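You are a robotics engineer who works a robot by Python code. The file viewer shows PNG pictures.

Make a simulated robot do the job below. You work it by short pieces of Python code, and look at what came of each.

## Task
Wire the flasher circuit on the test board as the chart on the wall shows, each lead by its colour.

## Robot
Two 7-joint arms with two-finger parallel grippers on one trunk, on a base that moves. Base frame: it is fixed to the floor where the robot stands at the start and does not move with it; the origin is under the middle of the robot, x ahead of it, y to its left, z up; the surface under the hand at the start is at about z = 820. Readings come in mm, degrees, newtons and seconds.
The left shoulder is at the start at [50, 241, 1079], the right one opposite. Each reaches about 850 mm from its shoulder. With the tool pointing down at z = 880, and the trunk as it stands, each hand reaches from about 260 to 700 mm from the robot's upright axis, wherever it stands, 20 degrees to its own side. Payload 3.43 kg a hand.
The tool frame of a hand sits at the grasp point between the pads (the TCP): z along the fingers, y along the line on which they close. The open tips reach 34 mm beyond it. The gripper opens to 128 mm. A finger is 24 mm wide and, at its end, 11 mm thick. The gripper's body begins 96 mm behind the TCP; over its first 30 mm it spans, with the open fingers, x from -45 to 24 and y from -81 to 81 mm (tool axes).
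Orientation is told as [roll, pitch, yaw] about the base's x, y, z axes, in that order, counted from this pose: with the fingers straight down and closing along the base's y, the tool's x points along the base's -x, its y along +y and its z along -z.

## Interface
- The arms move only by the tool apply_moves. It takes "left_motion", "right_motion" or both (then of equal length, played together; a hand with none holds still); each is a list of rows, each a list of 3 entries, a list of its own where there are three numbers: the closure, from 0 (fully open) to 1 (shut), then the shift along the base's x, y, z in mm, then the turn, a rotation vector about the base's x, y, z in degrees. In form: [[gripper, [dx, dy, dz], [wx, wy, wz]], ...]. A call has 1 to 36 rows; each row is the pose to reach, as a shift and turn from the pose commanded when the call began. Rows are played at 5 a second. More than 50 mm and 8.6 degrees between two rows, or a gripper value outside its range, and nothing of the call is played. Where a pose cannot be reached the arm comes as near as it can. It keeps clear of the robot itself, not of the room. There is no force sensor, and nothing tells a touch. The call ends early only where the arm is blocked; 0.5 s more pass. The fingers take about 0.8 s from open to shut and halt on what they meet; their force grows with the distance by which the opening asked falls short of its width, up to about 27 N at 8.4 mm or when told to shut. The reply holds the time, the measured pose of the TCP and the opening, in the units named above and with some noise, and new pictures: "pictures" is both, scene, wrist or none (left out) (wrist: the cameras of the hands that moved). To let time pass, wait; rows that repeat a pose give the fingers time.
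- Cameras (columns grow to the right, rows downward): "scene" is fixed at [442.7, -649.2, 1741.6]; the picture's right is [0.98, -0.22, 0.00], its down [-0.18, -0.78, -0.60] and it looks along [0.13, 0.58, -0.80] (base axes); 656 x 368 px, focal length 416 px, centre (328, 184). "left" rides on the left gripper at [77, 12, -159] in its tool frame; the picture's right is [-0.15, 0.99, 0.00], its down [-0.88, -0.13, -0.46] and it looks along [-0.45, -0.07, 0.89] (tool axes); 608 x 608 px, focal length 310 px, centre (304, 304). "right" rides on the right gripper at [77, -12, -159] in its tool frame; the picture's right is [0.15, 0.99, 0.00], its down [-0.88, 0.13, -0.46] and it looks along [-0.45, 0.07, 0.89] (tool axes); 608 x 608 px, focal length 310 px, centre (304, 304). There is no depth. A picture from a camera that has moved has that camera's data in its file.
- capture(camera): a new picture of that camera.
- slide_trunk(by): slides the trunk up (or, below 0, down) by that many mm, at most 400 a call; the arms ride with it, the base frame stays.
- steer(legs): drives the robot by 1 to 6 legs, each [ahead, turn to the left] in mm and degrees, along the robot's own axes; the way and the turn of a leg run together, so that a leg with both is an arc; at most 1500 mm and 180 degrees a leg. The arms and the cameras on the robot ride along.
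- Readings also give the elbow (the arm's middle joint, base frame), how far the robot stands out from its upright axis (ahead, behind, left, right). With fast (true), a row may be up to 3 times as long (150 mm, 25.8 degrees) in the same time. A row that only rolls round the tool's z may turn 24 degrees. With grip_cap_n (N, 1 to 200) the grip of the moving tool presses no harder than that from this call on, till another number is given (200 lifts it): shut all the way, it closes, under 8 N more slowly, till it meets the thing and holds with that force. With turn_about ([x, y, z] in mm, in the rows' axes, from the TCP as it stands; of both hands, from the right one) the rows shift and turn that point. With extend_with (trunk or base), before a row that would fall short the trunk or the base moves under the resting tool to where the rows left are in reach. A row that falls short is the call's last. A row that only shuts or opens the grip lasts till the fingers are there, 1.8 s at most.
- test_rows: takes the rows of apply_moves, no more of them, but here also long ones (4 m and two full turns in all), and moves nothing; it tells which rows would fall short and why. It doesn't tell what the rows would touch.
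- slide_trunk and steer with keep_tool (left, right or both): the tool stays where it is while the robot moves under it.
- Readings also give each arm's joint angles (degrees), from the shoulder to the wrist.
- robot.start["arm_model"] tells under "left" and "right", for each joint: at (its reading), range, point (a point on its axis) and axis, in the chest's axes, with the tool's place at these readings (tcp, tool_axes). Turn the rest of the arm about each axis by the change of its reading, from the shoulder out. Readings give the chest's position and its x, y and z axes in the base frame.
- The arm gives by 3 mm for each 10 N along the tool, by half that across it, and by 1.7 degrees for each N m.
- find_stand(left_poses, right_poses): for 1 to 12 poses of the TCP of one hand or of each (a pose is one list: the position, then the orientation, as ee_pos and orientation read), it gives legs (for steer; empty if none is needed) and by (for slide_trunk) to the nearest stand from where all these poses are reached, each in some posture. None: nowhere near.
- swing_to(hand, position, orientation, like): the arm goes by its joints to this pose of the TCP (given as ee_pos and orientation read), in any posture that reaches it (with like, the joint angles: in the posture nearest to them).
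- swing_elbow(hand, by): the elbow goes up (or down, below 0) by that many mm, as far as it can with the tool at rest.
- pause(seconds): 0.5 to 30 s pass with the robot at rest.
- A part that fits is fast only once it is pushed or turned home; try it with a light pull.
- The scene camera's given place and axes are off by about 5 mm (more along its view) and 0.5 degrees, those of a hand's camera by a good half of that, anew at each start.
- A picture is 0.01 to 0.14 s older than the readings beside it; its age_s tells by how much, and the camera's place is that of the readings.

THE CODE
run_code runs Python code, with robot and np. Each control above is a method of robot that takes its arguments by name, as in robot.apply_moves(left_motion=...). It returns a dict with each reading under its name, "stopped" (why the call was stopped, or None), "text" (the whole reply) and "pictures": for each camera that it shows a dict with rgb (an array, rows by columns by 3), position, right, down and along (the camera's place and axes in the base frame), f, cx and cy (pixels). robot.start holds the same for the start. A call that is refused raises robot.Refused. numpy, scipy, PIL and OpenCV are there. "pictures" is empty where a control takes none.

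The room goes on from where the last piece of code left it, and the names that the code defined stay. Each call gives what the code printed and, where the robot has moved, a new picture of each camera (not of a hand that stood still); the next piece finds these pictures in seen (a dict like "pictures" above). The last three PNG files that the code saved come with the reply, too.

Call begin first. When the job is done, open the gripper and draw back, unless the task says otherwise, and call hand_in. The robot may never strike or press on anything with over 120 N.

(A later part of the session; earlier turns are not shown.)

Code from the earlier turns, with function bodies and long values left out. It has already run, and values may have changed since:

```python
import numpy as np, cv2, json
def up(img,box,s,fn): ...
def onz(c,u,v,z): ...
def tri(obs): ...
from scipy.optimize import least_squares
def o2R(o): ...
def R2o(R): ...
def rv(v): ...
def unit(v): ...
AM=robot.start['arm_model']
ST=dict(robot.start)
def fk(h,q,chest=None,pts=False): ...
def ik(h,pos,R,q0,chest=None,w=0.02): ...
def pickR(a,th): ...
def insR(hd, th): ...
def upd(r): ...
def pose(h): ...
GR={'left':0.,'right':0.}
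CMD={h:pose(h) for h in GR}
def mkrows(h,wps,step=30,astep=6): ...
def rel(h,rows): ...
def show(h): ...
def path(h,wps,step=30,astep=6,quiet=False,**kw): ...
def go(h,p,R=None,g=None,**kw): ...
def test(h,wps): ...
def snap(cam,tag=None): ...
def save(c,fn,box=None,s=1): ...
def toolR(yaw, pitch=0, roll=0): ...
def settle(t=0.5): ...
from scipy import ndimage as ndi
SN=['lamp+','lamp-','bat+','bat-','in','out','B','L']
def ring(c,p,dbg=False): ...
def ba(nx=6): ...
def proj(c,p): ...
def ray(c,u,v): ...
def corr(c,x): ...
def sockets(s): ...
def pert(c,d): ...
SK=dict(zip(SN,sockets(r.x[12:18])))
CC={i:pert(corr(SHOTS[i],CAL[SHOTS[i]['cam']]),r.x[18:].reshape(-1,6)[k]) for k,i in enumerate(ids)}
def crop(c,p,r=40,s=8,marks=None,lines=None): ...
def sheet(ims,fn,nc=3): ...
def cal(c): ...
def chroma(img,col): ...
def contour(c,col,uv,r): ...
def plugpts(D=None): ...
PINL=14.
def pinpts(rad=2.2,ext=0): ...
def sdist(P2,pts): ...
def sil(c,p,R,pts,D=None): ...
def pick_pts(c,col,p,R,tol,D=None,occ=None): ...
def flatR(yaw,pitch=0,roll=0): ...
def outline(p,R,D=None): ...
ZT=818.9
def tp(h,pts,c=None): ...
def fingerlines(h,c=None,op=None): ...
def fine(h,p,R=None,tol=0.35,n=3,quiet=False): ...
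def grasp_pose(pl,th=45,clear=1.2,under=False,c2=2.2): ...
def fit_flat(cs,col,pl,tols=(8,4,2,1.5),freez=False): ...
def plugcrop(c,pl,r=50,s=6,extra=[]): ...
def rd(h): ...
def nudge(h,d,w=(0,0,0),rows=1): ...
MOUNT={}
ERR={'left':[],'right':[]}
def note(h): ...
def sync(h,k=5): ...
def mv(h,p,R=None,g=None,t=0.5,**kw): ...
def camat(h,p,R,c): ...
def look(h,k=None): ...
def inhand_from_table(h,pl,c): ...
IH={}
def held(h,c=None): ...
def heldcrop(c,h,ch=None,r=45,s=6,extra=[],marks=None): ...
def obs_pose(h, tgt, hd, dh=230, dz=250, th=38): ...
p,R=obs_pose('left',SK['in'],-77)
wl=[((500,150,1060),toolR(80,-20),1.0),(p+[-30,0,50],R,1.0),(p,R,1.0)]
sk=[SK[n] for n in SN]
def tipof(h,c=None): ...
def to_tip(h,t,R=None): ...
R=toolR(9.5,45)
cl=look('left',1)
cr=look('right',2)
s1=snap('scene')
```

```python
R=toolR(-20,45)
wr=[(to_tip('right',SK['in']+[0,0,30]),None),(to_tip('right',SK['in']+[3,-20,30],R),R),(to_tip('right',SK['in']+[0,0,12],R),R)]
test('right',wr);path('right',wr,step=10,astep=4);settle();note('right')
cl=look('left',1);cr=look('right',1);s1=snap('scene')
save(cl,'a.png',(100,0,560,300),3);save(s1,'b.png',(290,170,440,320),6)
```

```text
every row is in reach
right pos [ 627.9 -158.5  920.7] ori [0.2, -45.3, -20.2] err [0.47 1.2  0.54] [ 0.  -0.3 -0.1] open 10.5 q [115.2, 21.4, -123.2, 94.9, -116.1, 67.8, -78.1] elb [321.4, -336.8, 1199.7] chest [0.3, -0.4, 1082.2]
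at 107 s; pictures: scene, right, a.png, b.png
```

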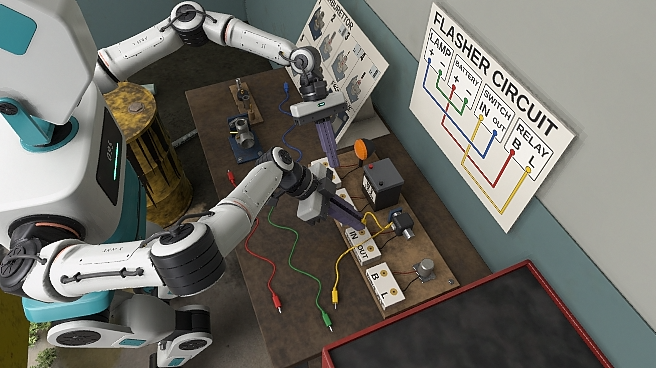

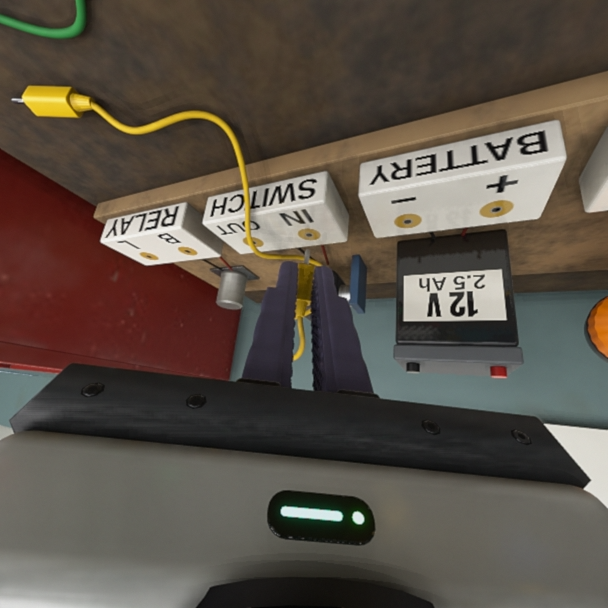

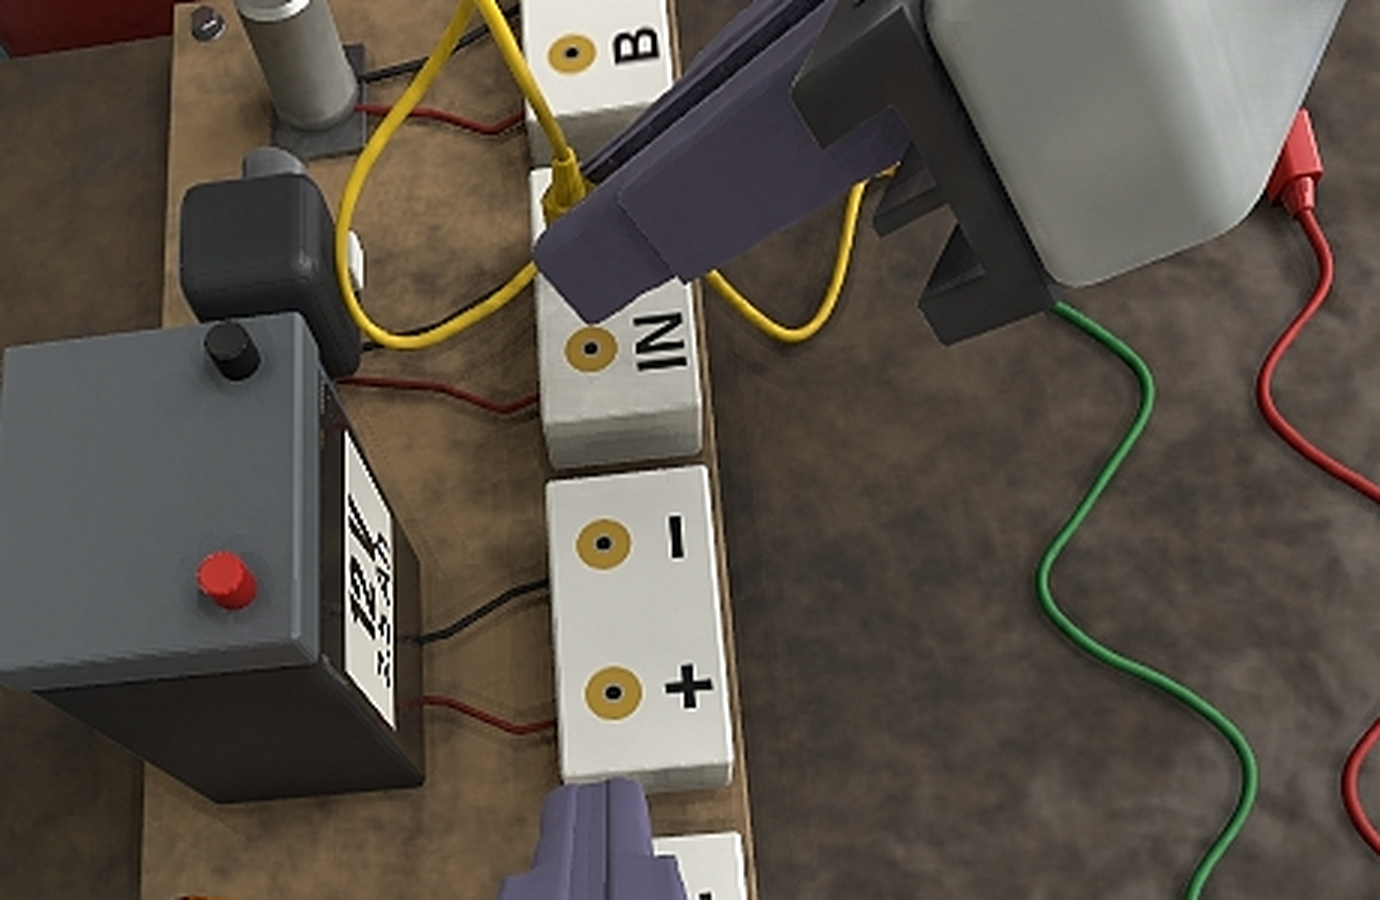

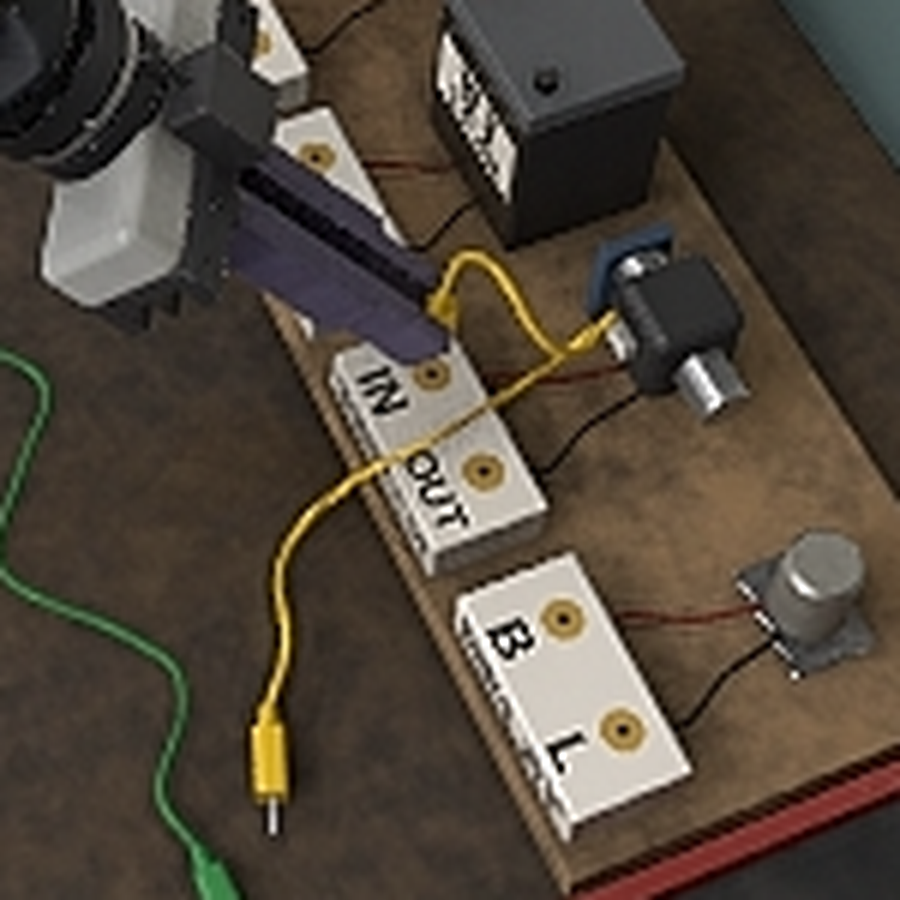

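```python
def samp(img,uv): return ndi.map_coordinates(img,[uv[...,1]-.5,uv[...,0]-.5],order=1,mode='nearest')
RR=8.5
def ring_edges(c,p,span=3.5):
    img=c['rgb'].astype(float);B=img[...,2];Rr=img[...,0]
    if (p-c['position'])@c['along']<60: return []
    u=proj(c,p)
    if u.min()<8 or u.max()>600: return []
    out=[];rs=np.arange(RR-span,RR+span+.01,0.1)
    for t in np.linspace(0,2*np.pi,40,endpoint=False):
        d=np.array([np.cos(t),np.sin(t),0]);uv=proj(c,p+rs[:,None]*d)
        if uv.min()<1 or uv.max()>607: continue
        b=samp(B,uv);r=samp(Rr,uv);y=r-b
        k=int(np.argmax(ndi.gaussian_filter1d(np.gradient(b),3)))
        lo,hi=max(0,k-20),min(len(rs)-1,k+20)
        if k<8 or k>len(rs)-9: continue
        if y[lo]<45 or b[hi]<125 or y[hi]>32 or b[hi]-b[lo]<45 or r[lo]<0.66*r[hi] or b[lo]<0.22*r[lo]: continue
        m=(b[lo]+b[hi])/2;j=lo+np.argmax(b[lo:hi+1]>m)
        if j==lo: continue
        s=(m-b[j-1])/(b[j]-b[j-1]);out.append(uv[j-1]*(1-s)+uv[j]*s)
    return out
def shiftcam(c,d,piv=None):
    piv=c['position'] if piv is None else piv
    Rr=rv(d[3:6]);e=dict(c);e['position']=Rr@(c['position']-piv)+piv+d[:3]
    for k in('right','down','along'): e[k]=Rr@c[k]
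    if 'hand' in c: e['hand']=(Rr@(c['hand'][0]-piv)+piv+d[:3],Rr@c['hand'][1])
    return e
def onz_many(c,uv,z):
    d=c['along']+np.outer((uv[:,0]-c['cx'])/c['f'],c['right'])+np.outer((uv[:,1]-c['cy'])/c['f'],c['down'])
    return c['position']+d*((z-c['position'][2])/d[:,2])[:,None]
def refine(c,names=None,quiet=False):
    names=names or SN;c0=c;piv=c['hand'][0] if 'hand' in c else None
    # coarse: blob centres
    ob=[(SK[n],o[:2]) for n in names for o in [ring(c,SK[n])] if o]
    x=np.zeros(6);pri=np.array([1.2,1.2,1.2,.2,.2,.2])
    if ob:
        x=least_squares(lambda x:np.r_[np.concatenate([(proj(shiftcam(c0,x,piv),p)-u)/.2 for p,u in ob]),x/pri],x,loss='soft_l1').x
    for it in range(2):
        c=shiftcam(c0,x,piv);E={n:np.array(e) for n in names for e in [ring_edges(c,SK[n])] if len(e)>=10}
        if not E: print('no rings');return c
        def f(x):
            cc=shiftcam(c0,x,piv)
            return np.r_[np.concatenate([(np.linalg.norm(onz_many(cc,e,SK[n][2])-SK[n],axis=1)-RR-x[6])/.3 for n,e in E.items()]),x[:6]/pri,x[6]/.3]
        r=least_squares(f,np.r_[x[:6],0],loss='soft_l1');x=r.x
    c=shiftcam(c0,x,piv)
    if not quiet: print(c['cam'],c['id'],'shift',x,{n:len(e) for n,e in E.items()},'rms %.2f'%(np.std(r.fun[:-7])*.3))
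    return c
R=toolR(0,45)
mv('right',to_tip('right',SK['in']+[0,0,8],R),R,astep=3)
cl=refine(look('left',1));cr=refine(look('right',3));s1=snap('scene')
def plumb(n): return [[SK[n],SK[n]+[0,0,12]]]
sheet([heldcrop(cl,'right',cr,r=45,s=8,marks=sk),heldcrop(cr,'right',r=45,s=8,marks=sk)],'a.png',2);save(s1,'b.png',(290,170,440,320),5)
print(tipof('right',cr)-SK['in'])
```

```text
right at [ 625.73 -169.04  916.16] err [ 0.37 -0.86  1.04  0.07 -0.3   0.27] open 10.5 chest z 1082.2
left 42 shift [ 1.01 -0.37 -0.75  0.09 -0.   -0.07 -0.3 ] {'bat+': 40, 'bat-': 40, 'in': 39, 'B': 38} rms 0.09
right 43 shift [-1.59 -0.58 -0.63  0.05 -0.01  0.01 -0.47] {'lamp-': 36, 'bat+': 40, 'bat-': 40, 'in': 40, 'out': 27, 'B': 38, 'L': 36} rms 0.16
[-0.88 -0.47  8.12]
at 110 s; pictures: scene, right, a.png, b.png
```

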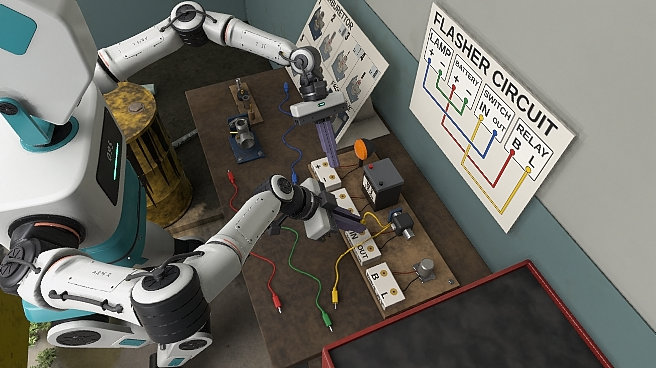

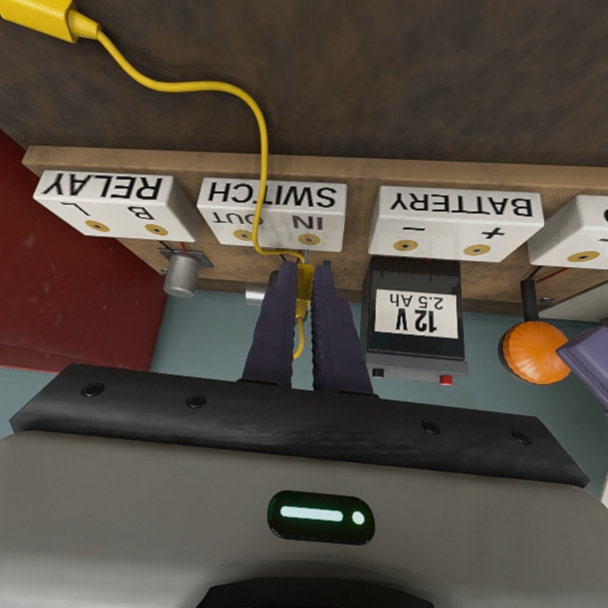

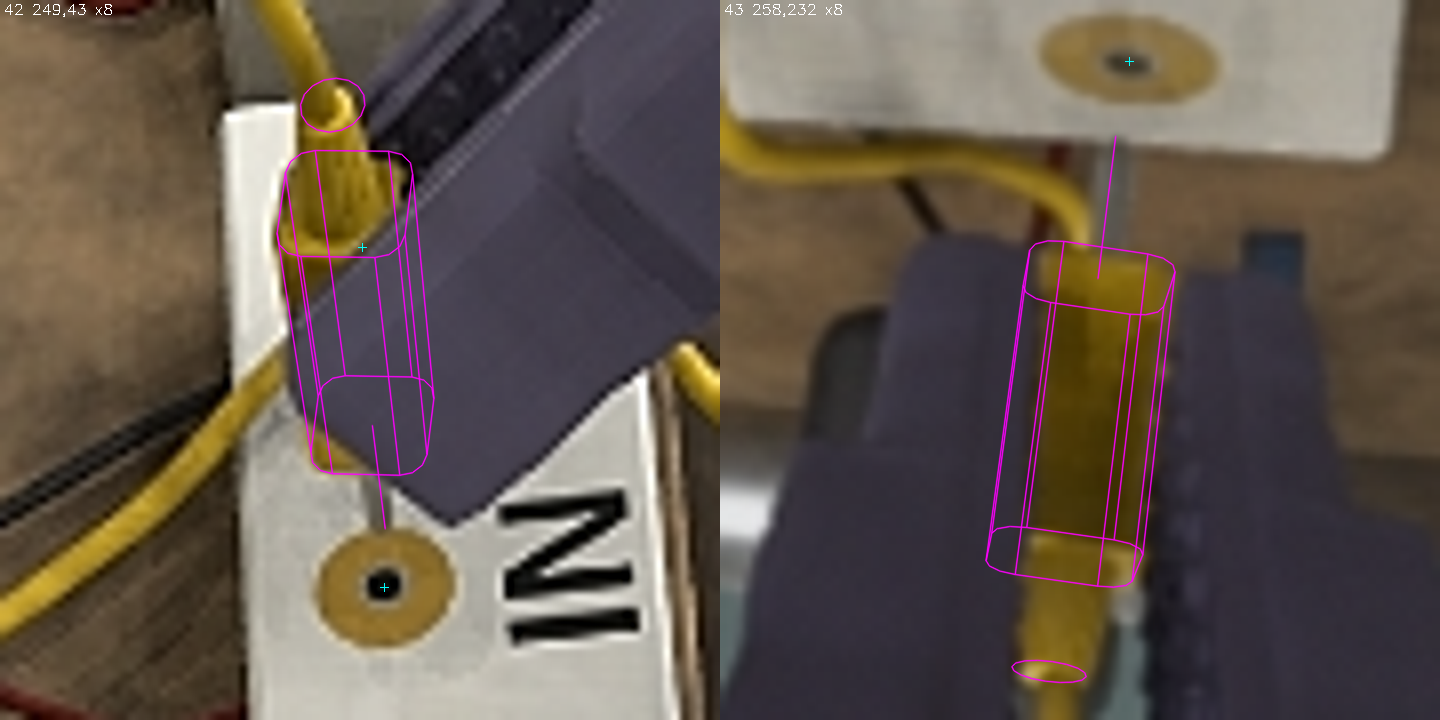

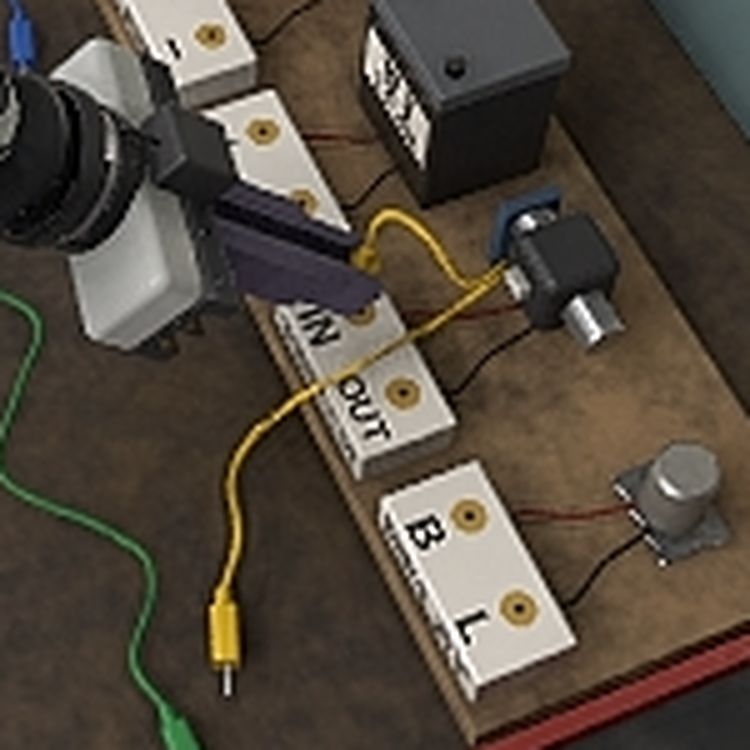

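```python
RR=8.15
t,res=tri([(cl,249+380/8,43+531/8),(cr,258+395/8,232+138/8)]);print(t-SK['in'],res)
def set_tip(h,c,t):
    p,R=c['hand'];d=R.T@(t-tipof(h,c));IH[h]=(IH[h][0]+d,IH[h][1]);print('in-hand change',d)
set_tip('right',cr,t)
def both(h,r=30,s=10,obs=True):
    o='left' if h=='right' else 'right'
    ch=refine(look(h,2));co=refine(look(o,1)) if obs else None
    return ch,co
def tipcrop(c,ch,h,n,r=26,s=12):
    p,R=held(h,ch);t=tipof(h,ch)
    return crop(c,(t+SK[n])/2+[0,0,4],r,s,marks=[t,SK[n]],lines=[outline(p,R)[0]])
def step_to(h,ch,n,dz,**kw):
    d=SK[n]+[0,0,dz]-tipof(h,ch);print('move',d);mv(h,CMD[h][0]+d,**kw)
step_to('right',cr,'in',2.5,step=3)
cr,cl=both('right');print(tipof('right',cr)-SK['in'])
sheet([tipcrop(cl,cr,'right','in'),tipcrop(cr,cr,'right','in')],'a.png',2)
```

```text
[-0.23 -0.44  7.93] [array([-0. , -0.1]), array([ 0.1, -0.1])]
in-hand change [-0.32  0.03  0.59]
move [ 0.23  0.44 -5.43]
right at [ 625.96 -168.6   910.73] err [ 0.04 -0.3   0.57  0.   -0.3   0.2 ] open 10.5 chest z 1082.2
right 45 shift [-0.63 -0.53 -0.75  0.03  0.1  -0.15 -0.13] {'lamp-': 34, 'bat+': 40, 'bat-': 39, 'in': 37, 'out': 26, 'B': 39, 'L': 30} rms 0.16
left 46 shift [ 1.   -0.4  -0.67  0.1   0.   -0.08  0.04] {'bat+': 40, 'bat-': 40, 'in': 28, 'B': 38} rms 0.08
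[ 0.62 -0.54  2.53]
at 111 s; pictures: scene, right, a.png
```

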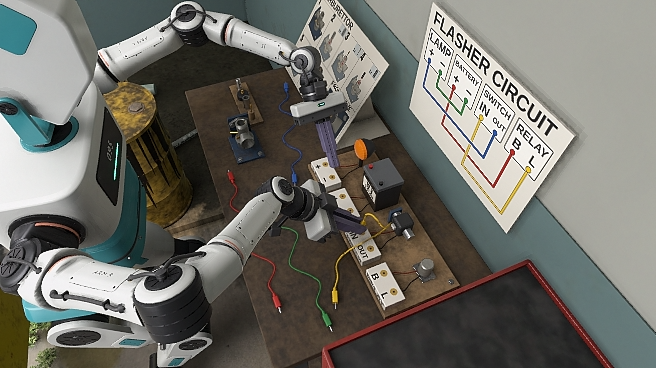

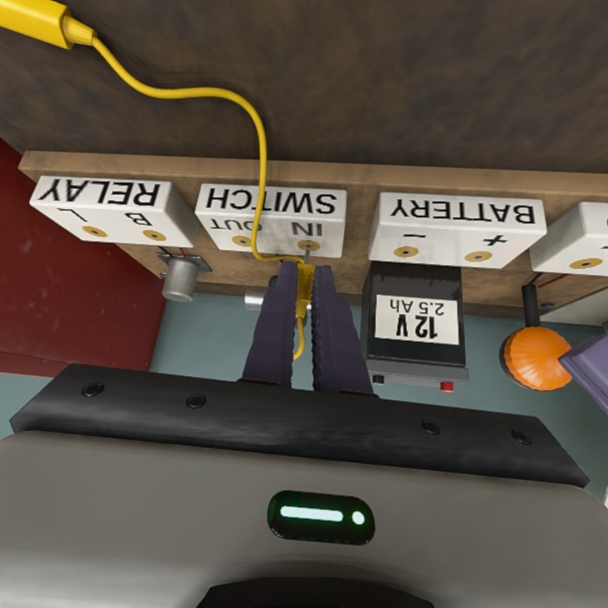

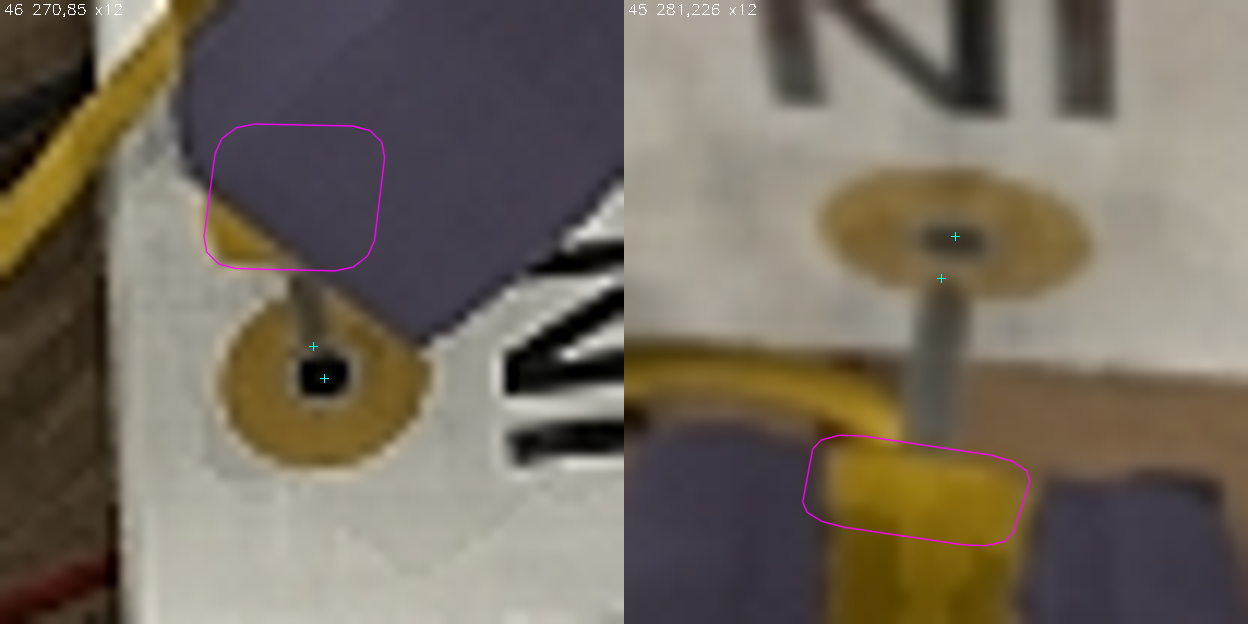

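```python
mv('right',CMD['right'][0]+[-0.6,0.4,-1.5])
mv('right',CMD['right'][0]+[0,0,-5],step=1.5)
cr,cl=both('right');print(tipof('right',cr)-SK['in'])
sheet([tipcrop(cl,cr,'right','in'),tipcrop(cr,cr,'right','in')],'a.png',2)
```

```text
right at [ 625.36 -168.2   909.23] err [ 0.14 -0.2   0.47  0.07 -0.3   0.17] open 10.5 chest z 1082.2
right at [ 625.36 -168.2   904.23] err [ 0.54 -0.4   1.27  0.   -0.5   0.2 ] open 10.5 chest z 1082.2
right 47 shift [-0.62 -1.   -0.35  0.02  0.07 -0.11 -0.15] {'lamp-': 32, 'bat+': 40, 'bat-': 40, 'out': 26, 'B': 39, 'L': 35} rms 0.19
left 48 shift [ 0.93 -0.38 -0.71  0.08  0.   -0.08  0.04] {'bat+': 40, 'bat-': 40, 'B': 39} rms 0.07
[ 0.29 -0.35 -3.44]
at 113 s; pictures: scene, right, a.png
```

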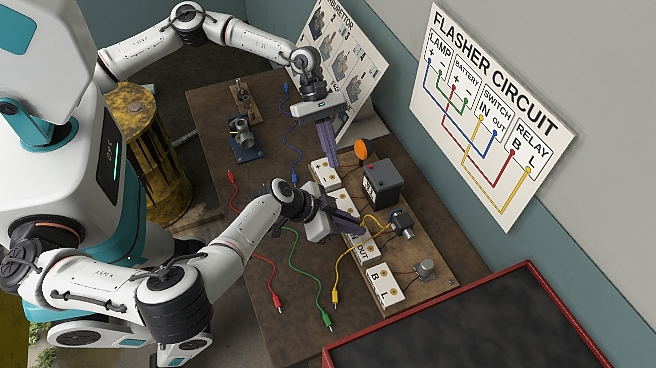

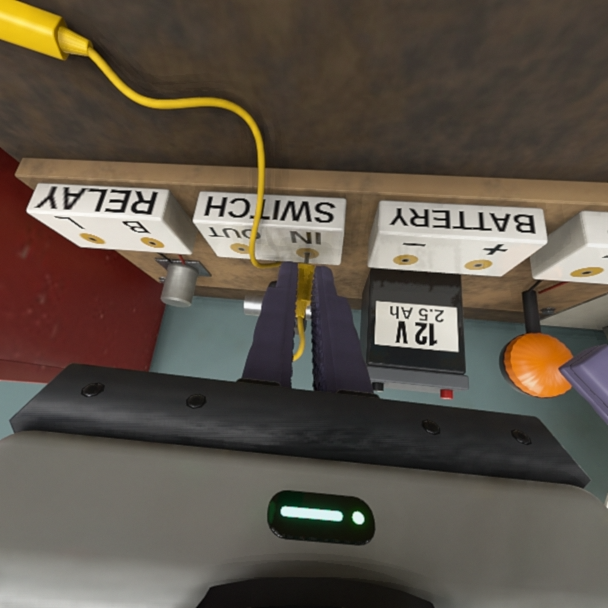

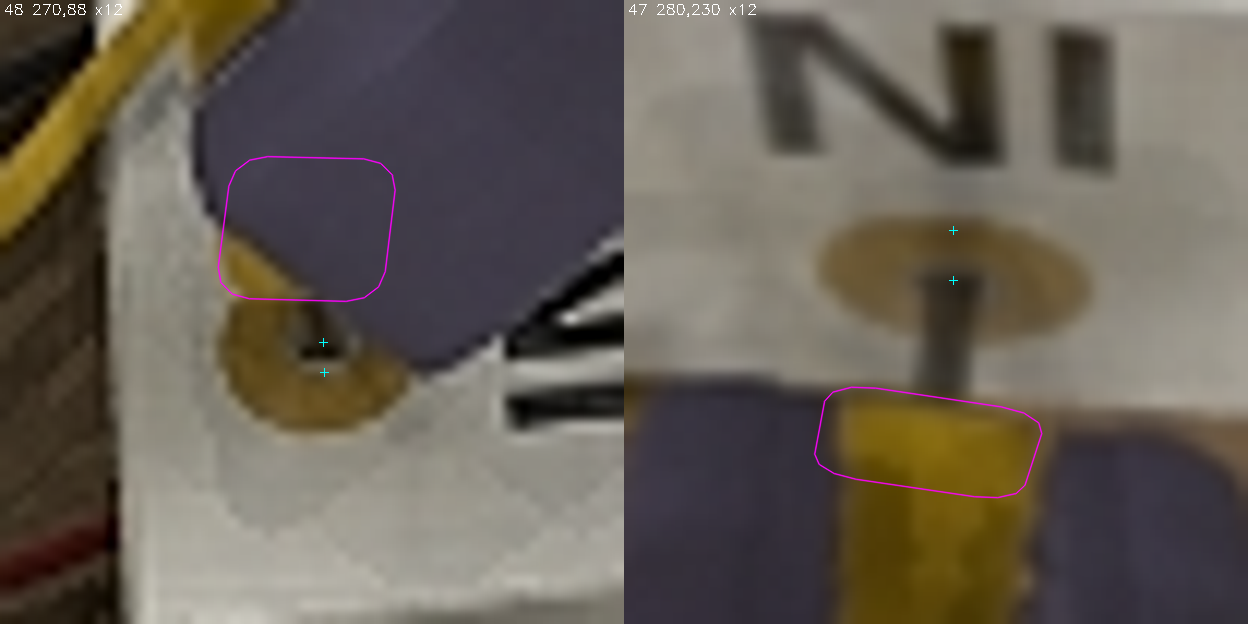

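```python
def lookq(h):
    c=snap(h);p,R=CMD[h];d=refine(camat(h,p,R,c),quiet=True);CC[c['id']]=d;return d
def push(h,n,steps,ims=None):
    for dz in steps:
        go(h,CMD[h][0]+[0,0,dz],step=1.5,quiet=True);settle(0.5)
        c=lookq(h);print('cmd tip',tipof(h)-SK[n],'seen',tipof(h,c)-SK[n],'read',pose(h)[0]-CMD[h][0],'open',ST[h+'_opening'])
        if ims is not None: ims.append(crop(c,(307,262),22,10,marks=[SK[n]],lines=[outline(*held(h,c))[0]]))
    return c
ims=[];cr=push('right','in',[-3,-3,-2,-2],ims)
cl=refine(look('left',1))
sheet(ims,'a.png',4);sheet([tipcrop(cl,cr,'right','in',40,8)],'b.png',1)
```

```text
cmd tip [ 0.28  0.87 -7.12] seen [ 0.18 -0.37 -6.58] read [-0.26 -0.5   0.17] open 10.5
cmd tip [  0.28   0.87 -10.12] seen [ 0.15 -0.36 -7.88] read [ 0.34 -0.9   1.97] open 10.5
cmd tip [  0.28   0.87 -12.12] seen [ 0.08 -0.39 -8.5 ] read [0.64 0.1  4.17] open 10.5
cmd tip [  0.28   0.87 -14.12] seen [ 0.16 -0.37 -9.49] read [ 1.04 -0.    4.97] open 10.5
left 53 shift [ 0.12 -0.33  0.05  0.07  0.02 -0.08  0.01] {'bat+': 40, 'bat-': 40, 'out': 11, 'B': 38} rms 0.08
at 118 s; pictures: scene, right, a.png, b.png
```

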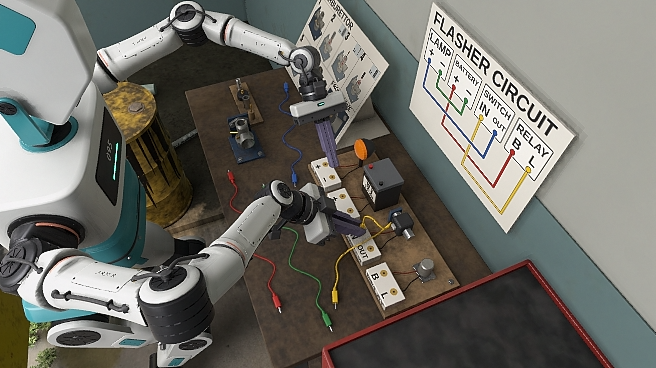

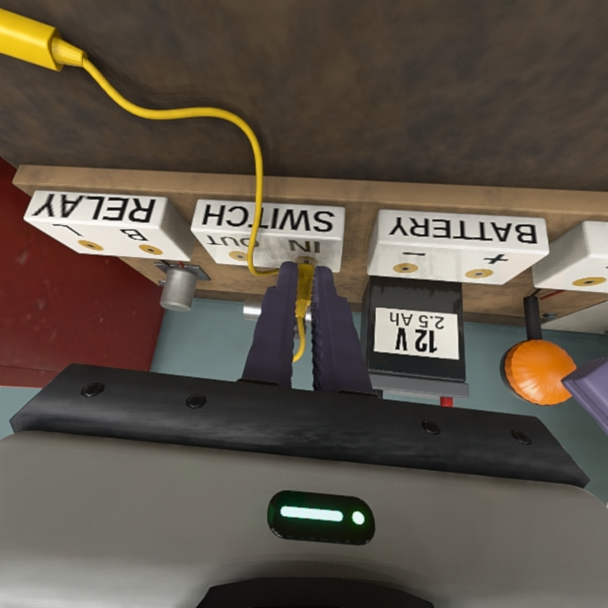

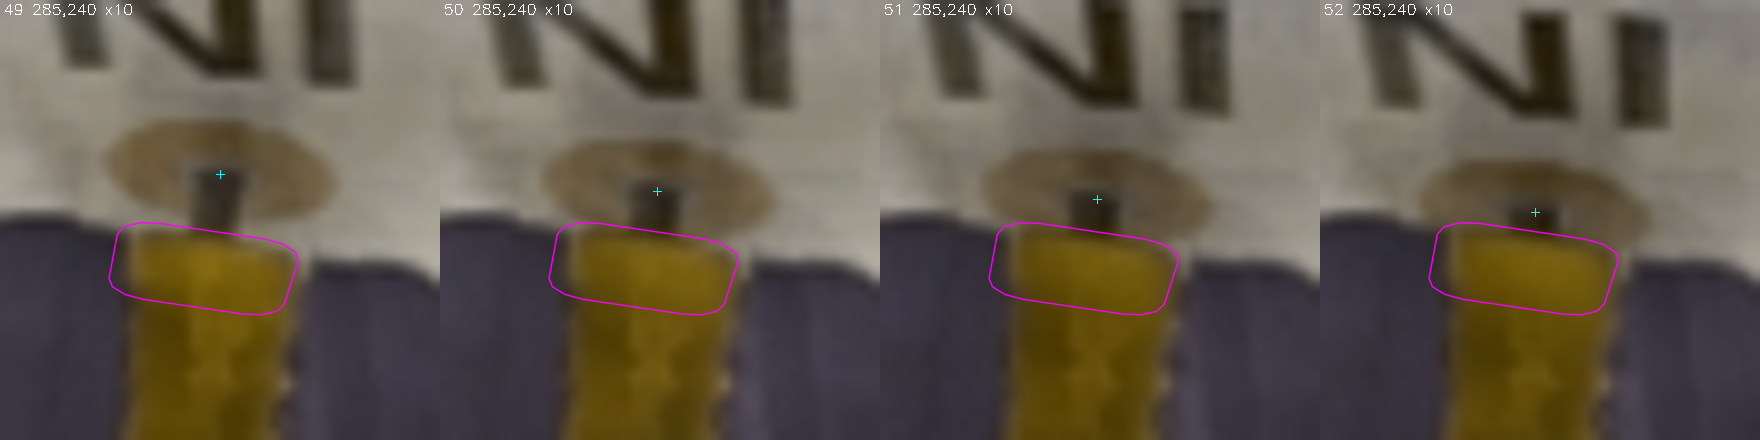

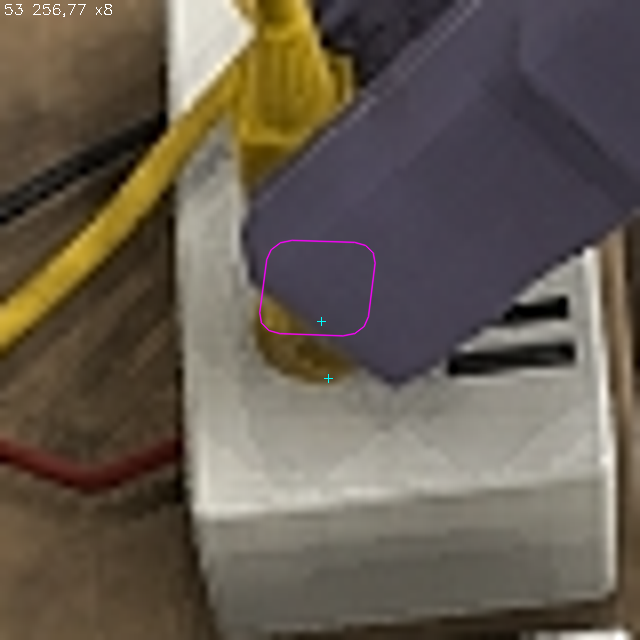

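```python
ims=[];cr=push('right','in',[-1.5,-1.5,-1.5],ims);print(ST['right_orientation'])
sheet(ims,'a.png',3)
```

```text
cmd tip [  0.28   0.87 -15.62] seen [ 0.18 -0.36 -9.99] read [-0.56  1.1   6.67] open 10.5
cmd tip [  0.28   0.87 -17.12] seen [  0.12  -0.35 -12.85] read [0.44 0.1  3.47] open 10.5
cmd tip [  0.28   0.87 -18.62] seen [  0.14  -0.4  -13.74] read [-0.56 -0.    4.07] open 10.5
[-0.1, -45.9, 0.1]
at 121 s; pictures: scene, right, a.png
```

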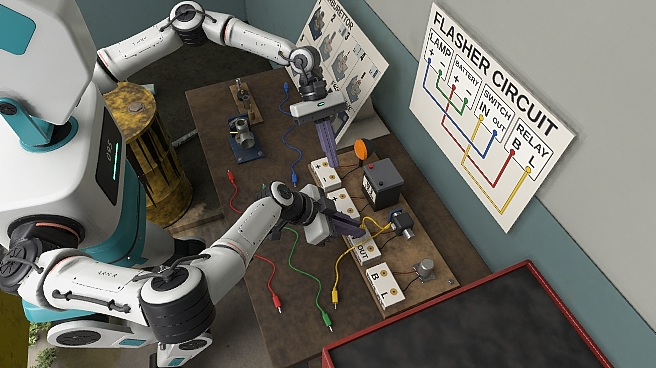

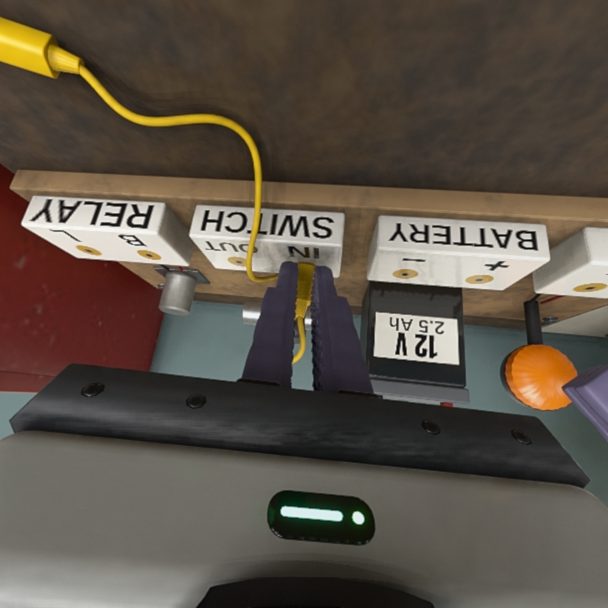

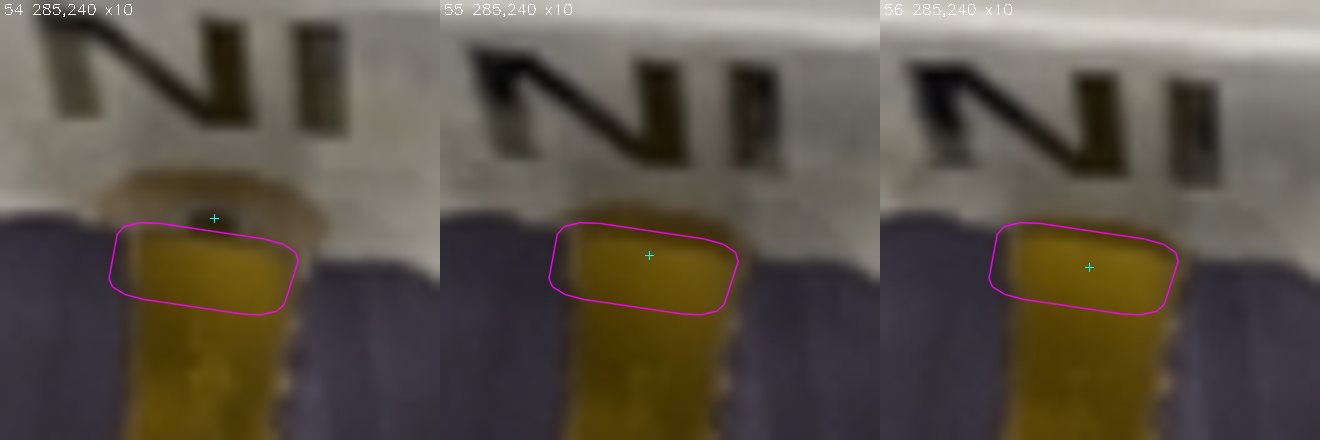

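```python
ims=[];cr=push('right','in',[-1.5,-1.5],ims);print(ST['right_orientation'])
cr=push('right','in',[6.5,2],ims)
sheet(ims,'a.png',4)
```

```text
cmd tip [  0.28   0.87 -20.12] seen [  0.19  -0.39 -14.16] read [ 0.64 -0.6   6.37] open 10.5
cmd tip [  0.28   0.87 -21.62] seen [  0.17  -0.38 -14.16] read [ 0.54 -0.7   7.77] open 10.5
[-0.2, -46.2, 0.1]
cmd tip [  0.28   0.87 -15.12] seen [  0.11  -0.37 -14.15] read [ 0.94 -0.5   1.57] open 10.5
cmd tip [  0.28   0.87 -13.12] seen [  0.1   -0.39 -14.14] read [ 0.94 -0.5  -0.33] open 10.5
at 126 s; pictures: scene, a.png
```

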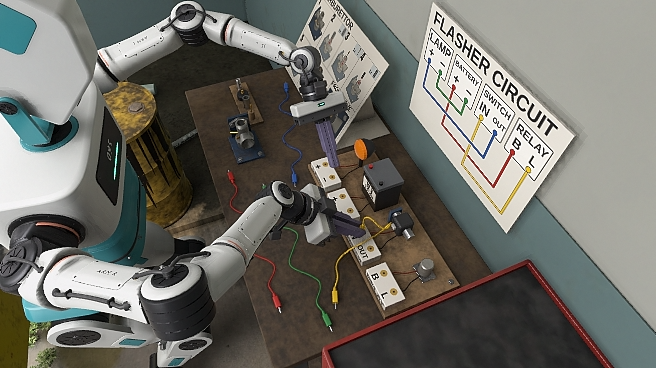

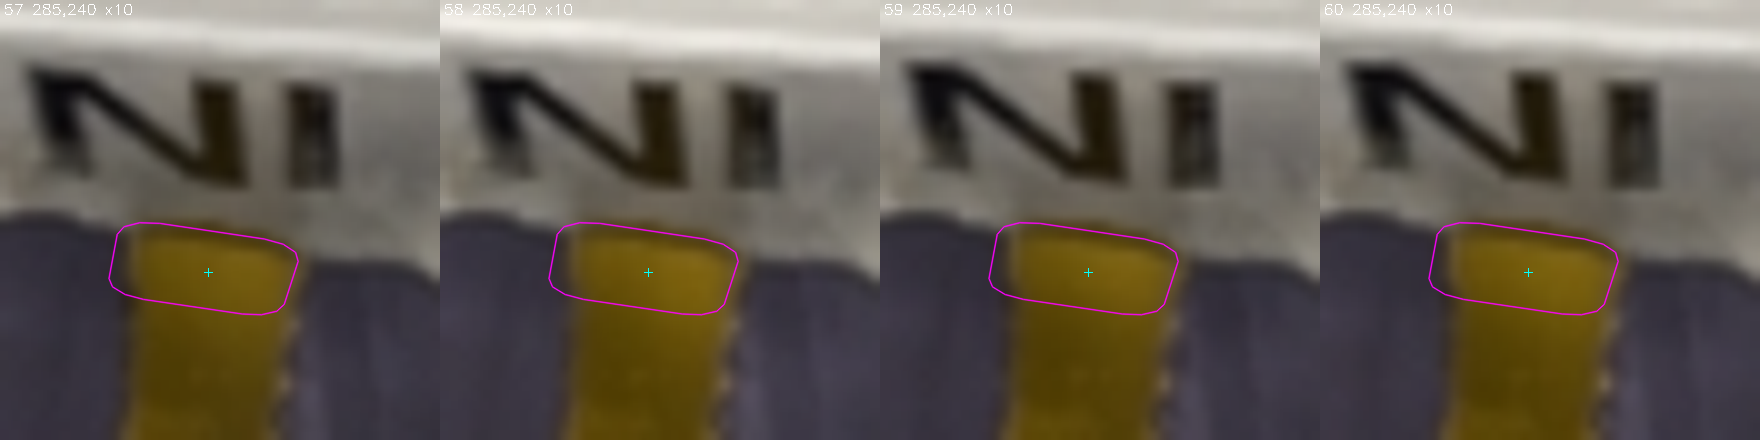

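```python
def release(h,dz=-1.5,back=70,g=0.8):
    go(h,CMD[h][0]+[0,0,dz],quiet=True)
    go(h,CMD[h][0],g=g,quiet=True);settle(0.5)
    p,R=CMD[h];mv(h,p-R[:,2]*back,step=10)
release('right')
cr=refine(look('right',1));cl=refine(look('left',1));s1=snap('scene')
save(cl,'a.png',(100,0,560,300),3);save(s1,'b.png',(290,170,440,320),5)
```

```text
right at [ 575.87 -168.2   943.23] err [ 0.53  1.9   0.97  0.07 -0.   -0.03] open 25.3 chest z 1084.4
right 61 shift [-0.81 -1.32 -0.79 -0.11  0.39 -0.21 -0.15] {'lamp+': 37, 'lamp-': 28, 'bat+': 39, 'bat-': 40, 'in': 29, 'out': 31, 'B': 36, 'L': 28} rms 0.34
left 62 shift [ 0.81 -0.39 -0.84  0.05 -0.01 -0.09  0.05] {'bat+': 40, 'bat-': 40, 'in': 17, 'out': 15, 'B': 39} rms 0.13
at 130 s; pictures: scene, right, a.png, b.png
```

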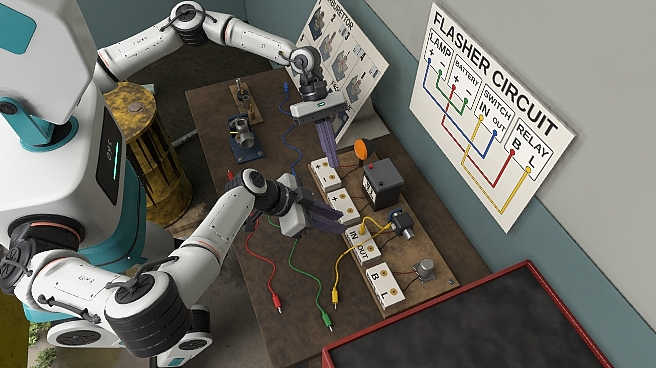

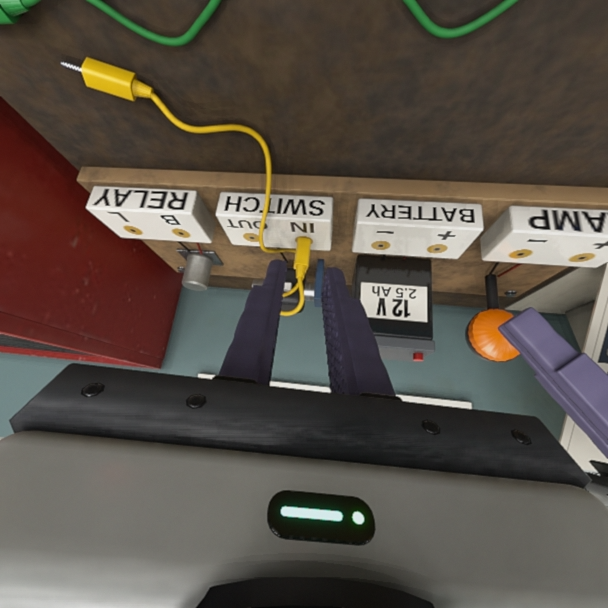

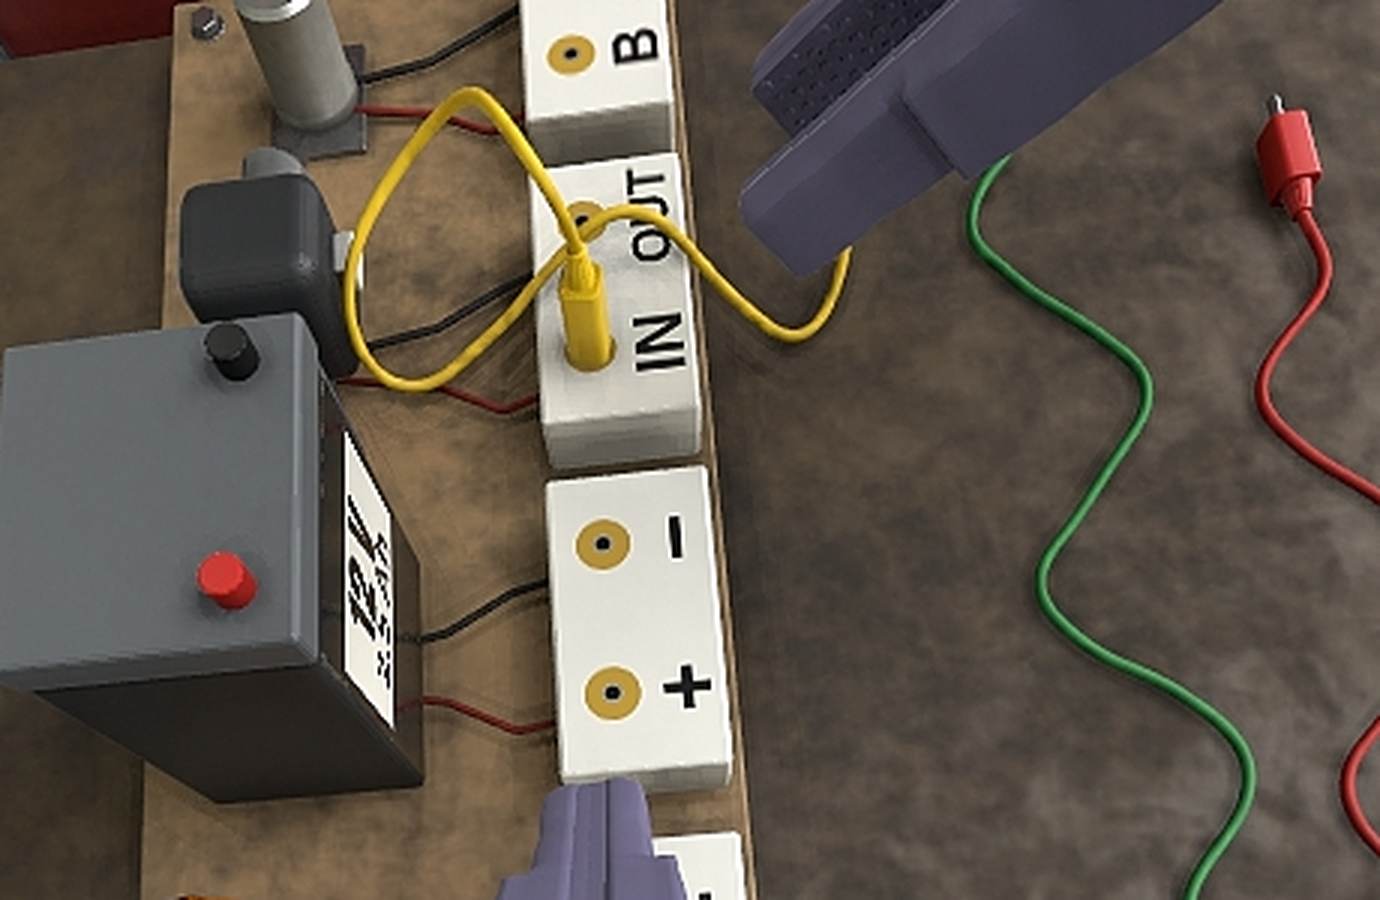

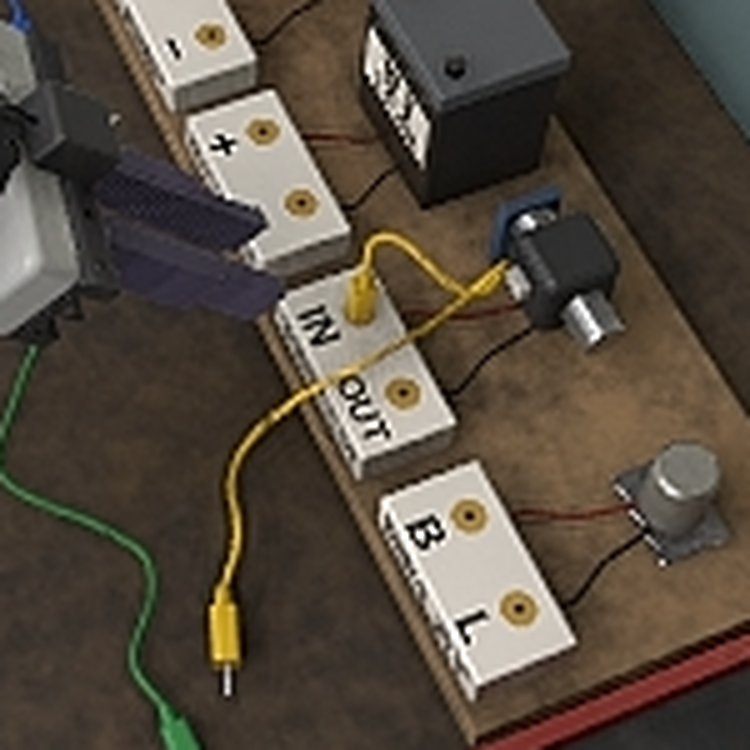

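```python
def guess(c,tip,base):
    t=onz(c,*tip,ZT+6.4);b=onz(c,*base,ZT+6.4);a=unit(t-b);print('len',np.linalg.norm(t-b))
    return np.r_[b+a*36,np.degrees(np.arctan2(a[1],a[0])),0,0]
pl=guess(cr,(61,63),(152,93));pl=fit_flat([cr],'y',pl)
sheet([plugcrop(cr,pl,60,5)],'a.png',1)
def iks(h,p,R,n=10,chest=None):
    rg=np.array(AM[h]['range']);rs=np.random.RandomState(0);out=[]
    for k in range(n):
        q0=np.array(ST[h+'_joint angles'])
        if k: q0=q0+rs.uniform(-1,1,7)*[30,30,40,30,90,40,0];q0[6]=rs.uniform(-170,170)
        q,e=ik(h,p,R,q0,chest)
        if e<1 and all(np.abs(q-o).max()>25 for o in out): out.append(q)
    return out
for th in(45,40,35):
  for under in(True,False):
    p,R=grasp_pose(pl,th,under=under)
    for h in GR: print(th,under,h,p,iks(h,p,R,6))
```

```text
len 49.85670266640888
fit [ 551.9  -313.88 -100.86  825.3 ] n [189] rms 0.22
45 True left [ 558.44 -279.78  852.63] []
45 True right [ 558.44 -279.78  852.63] [array([  93.15,   12.44, -111.66,   55.55, -103.25,  110.21,  -39.92])]
45 False left [ 558.44 -279.78  852.63] []
45 False right [ 558.44 -279.78  852.63] [array([  90.15,   13.45, -104.98,   55.61, -109.55,  113.29,  139.13])]
40 True left [ 558.17 -281.23  853.86] []
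40 True right [ 558.17 -281.23  853.86] [array([  94.16,   16.07, -109.36,   59.14, -101.74,  108.24,  -39.41])]
40 False left [ 558.17 -281.23  853.86] []
40 False right [ 558.17 -281.23  853.86] [array([  91.24,   16.92, -103.26,   59.2 , -107.22,  111.17,  139.81])]
35 True left [ 557.84 -282.92  854.83] []
35 True right [ 557.84 -282.92  854.83] [array([  94.72,   19.73, -106.84,   62.34, -100.55,  106.29,  -39.29])]
35 False left [ 557.84 -282.92  854.83] []
35 False right [ 557.84 -282.92  854.83] [array([  91.91,   20.42, -101.26,   62.39, -105.3 ,  109.04,  140.06])]
at 130 s; pictures: a.png
```

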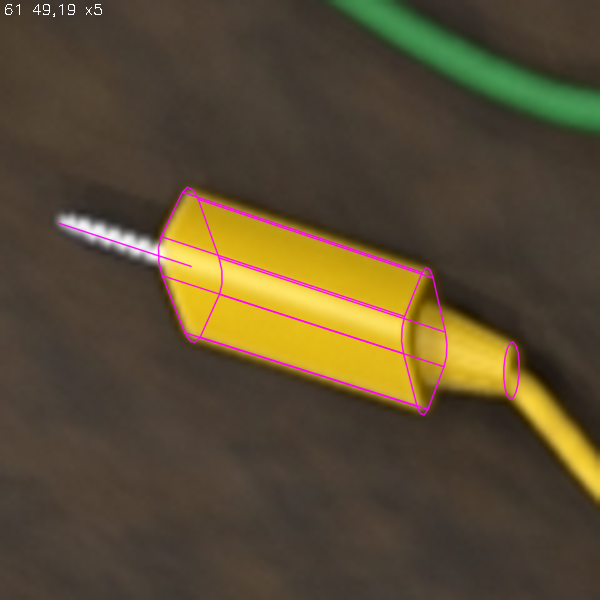

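```python
wl=[(CMD['left'][0]+[-20,20,80],None),((450,260,1080),toolR(70,-15))]
test('left',wl);path('left',wl)
p,R=grasp_pose(pl,45,under=True);print(R2o(R))
wr=[((550,-200,990),toolR(-10,35),0.75),((550,-260,980),toolR(-55,35),0.75),(p+[0,0,80],R,0.75)]
test('right',wr+[(p,R)]);path('right',wr);settle();ERR['right']=[];note('right')
mv('right',p+[0,0,45],R,step=15)
c=look('right',2);pl=fit_flat([c],'y',pl)
sheet([plugcrop(c,pl,60,6)],'a.png',1)
```

```text
every row is in reach
left pos [ 451.5  259.3 1079.3] ori [-0.1, 15.3, 69.8] err [ 1.5 -0.7 -0.7] [-0.3  0.  -0.2] open 0.0 q [131.3, 47.9, -110.8, 82.5, -49.5, 100.5, -74.1] elb [222.1, 460.6, 1223.9] chest [-0.2, -0.3, 1084.3]
[   0.    -45.   -100.86]
every row is in reach
right pos [ 557.9 -279.7  932.8] ori [-0.1, -45.1, -100.8] err [-0.54  0.08  0.17] [-0.1  0.1 -0. ] open 32.5 q [110.7, 7.8, -132.0, 57.2, -80.6, 105.5, -43.5] elb [343.3, -265.2, 1178.2] chest [-0.1, 0.4, 1083.7]
right at [ 558.44 -279.78  897.63] err [ 0.16  1.08 -0.53 -0.09  0.09  0.08] open 32.5 chest z 1083.7
fit [ 550.73 -315.15  -99.81  825.3 ] n [79] rms 0.45
at 139 s; pictures: scene, right, left, a.png
```

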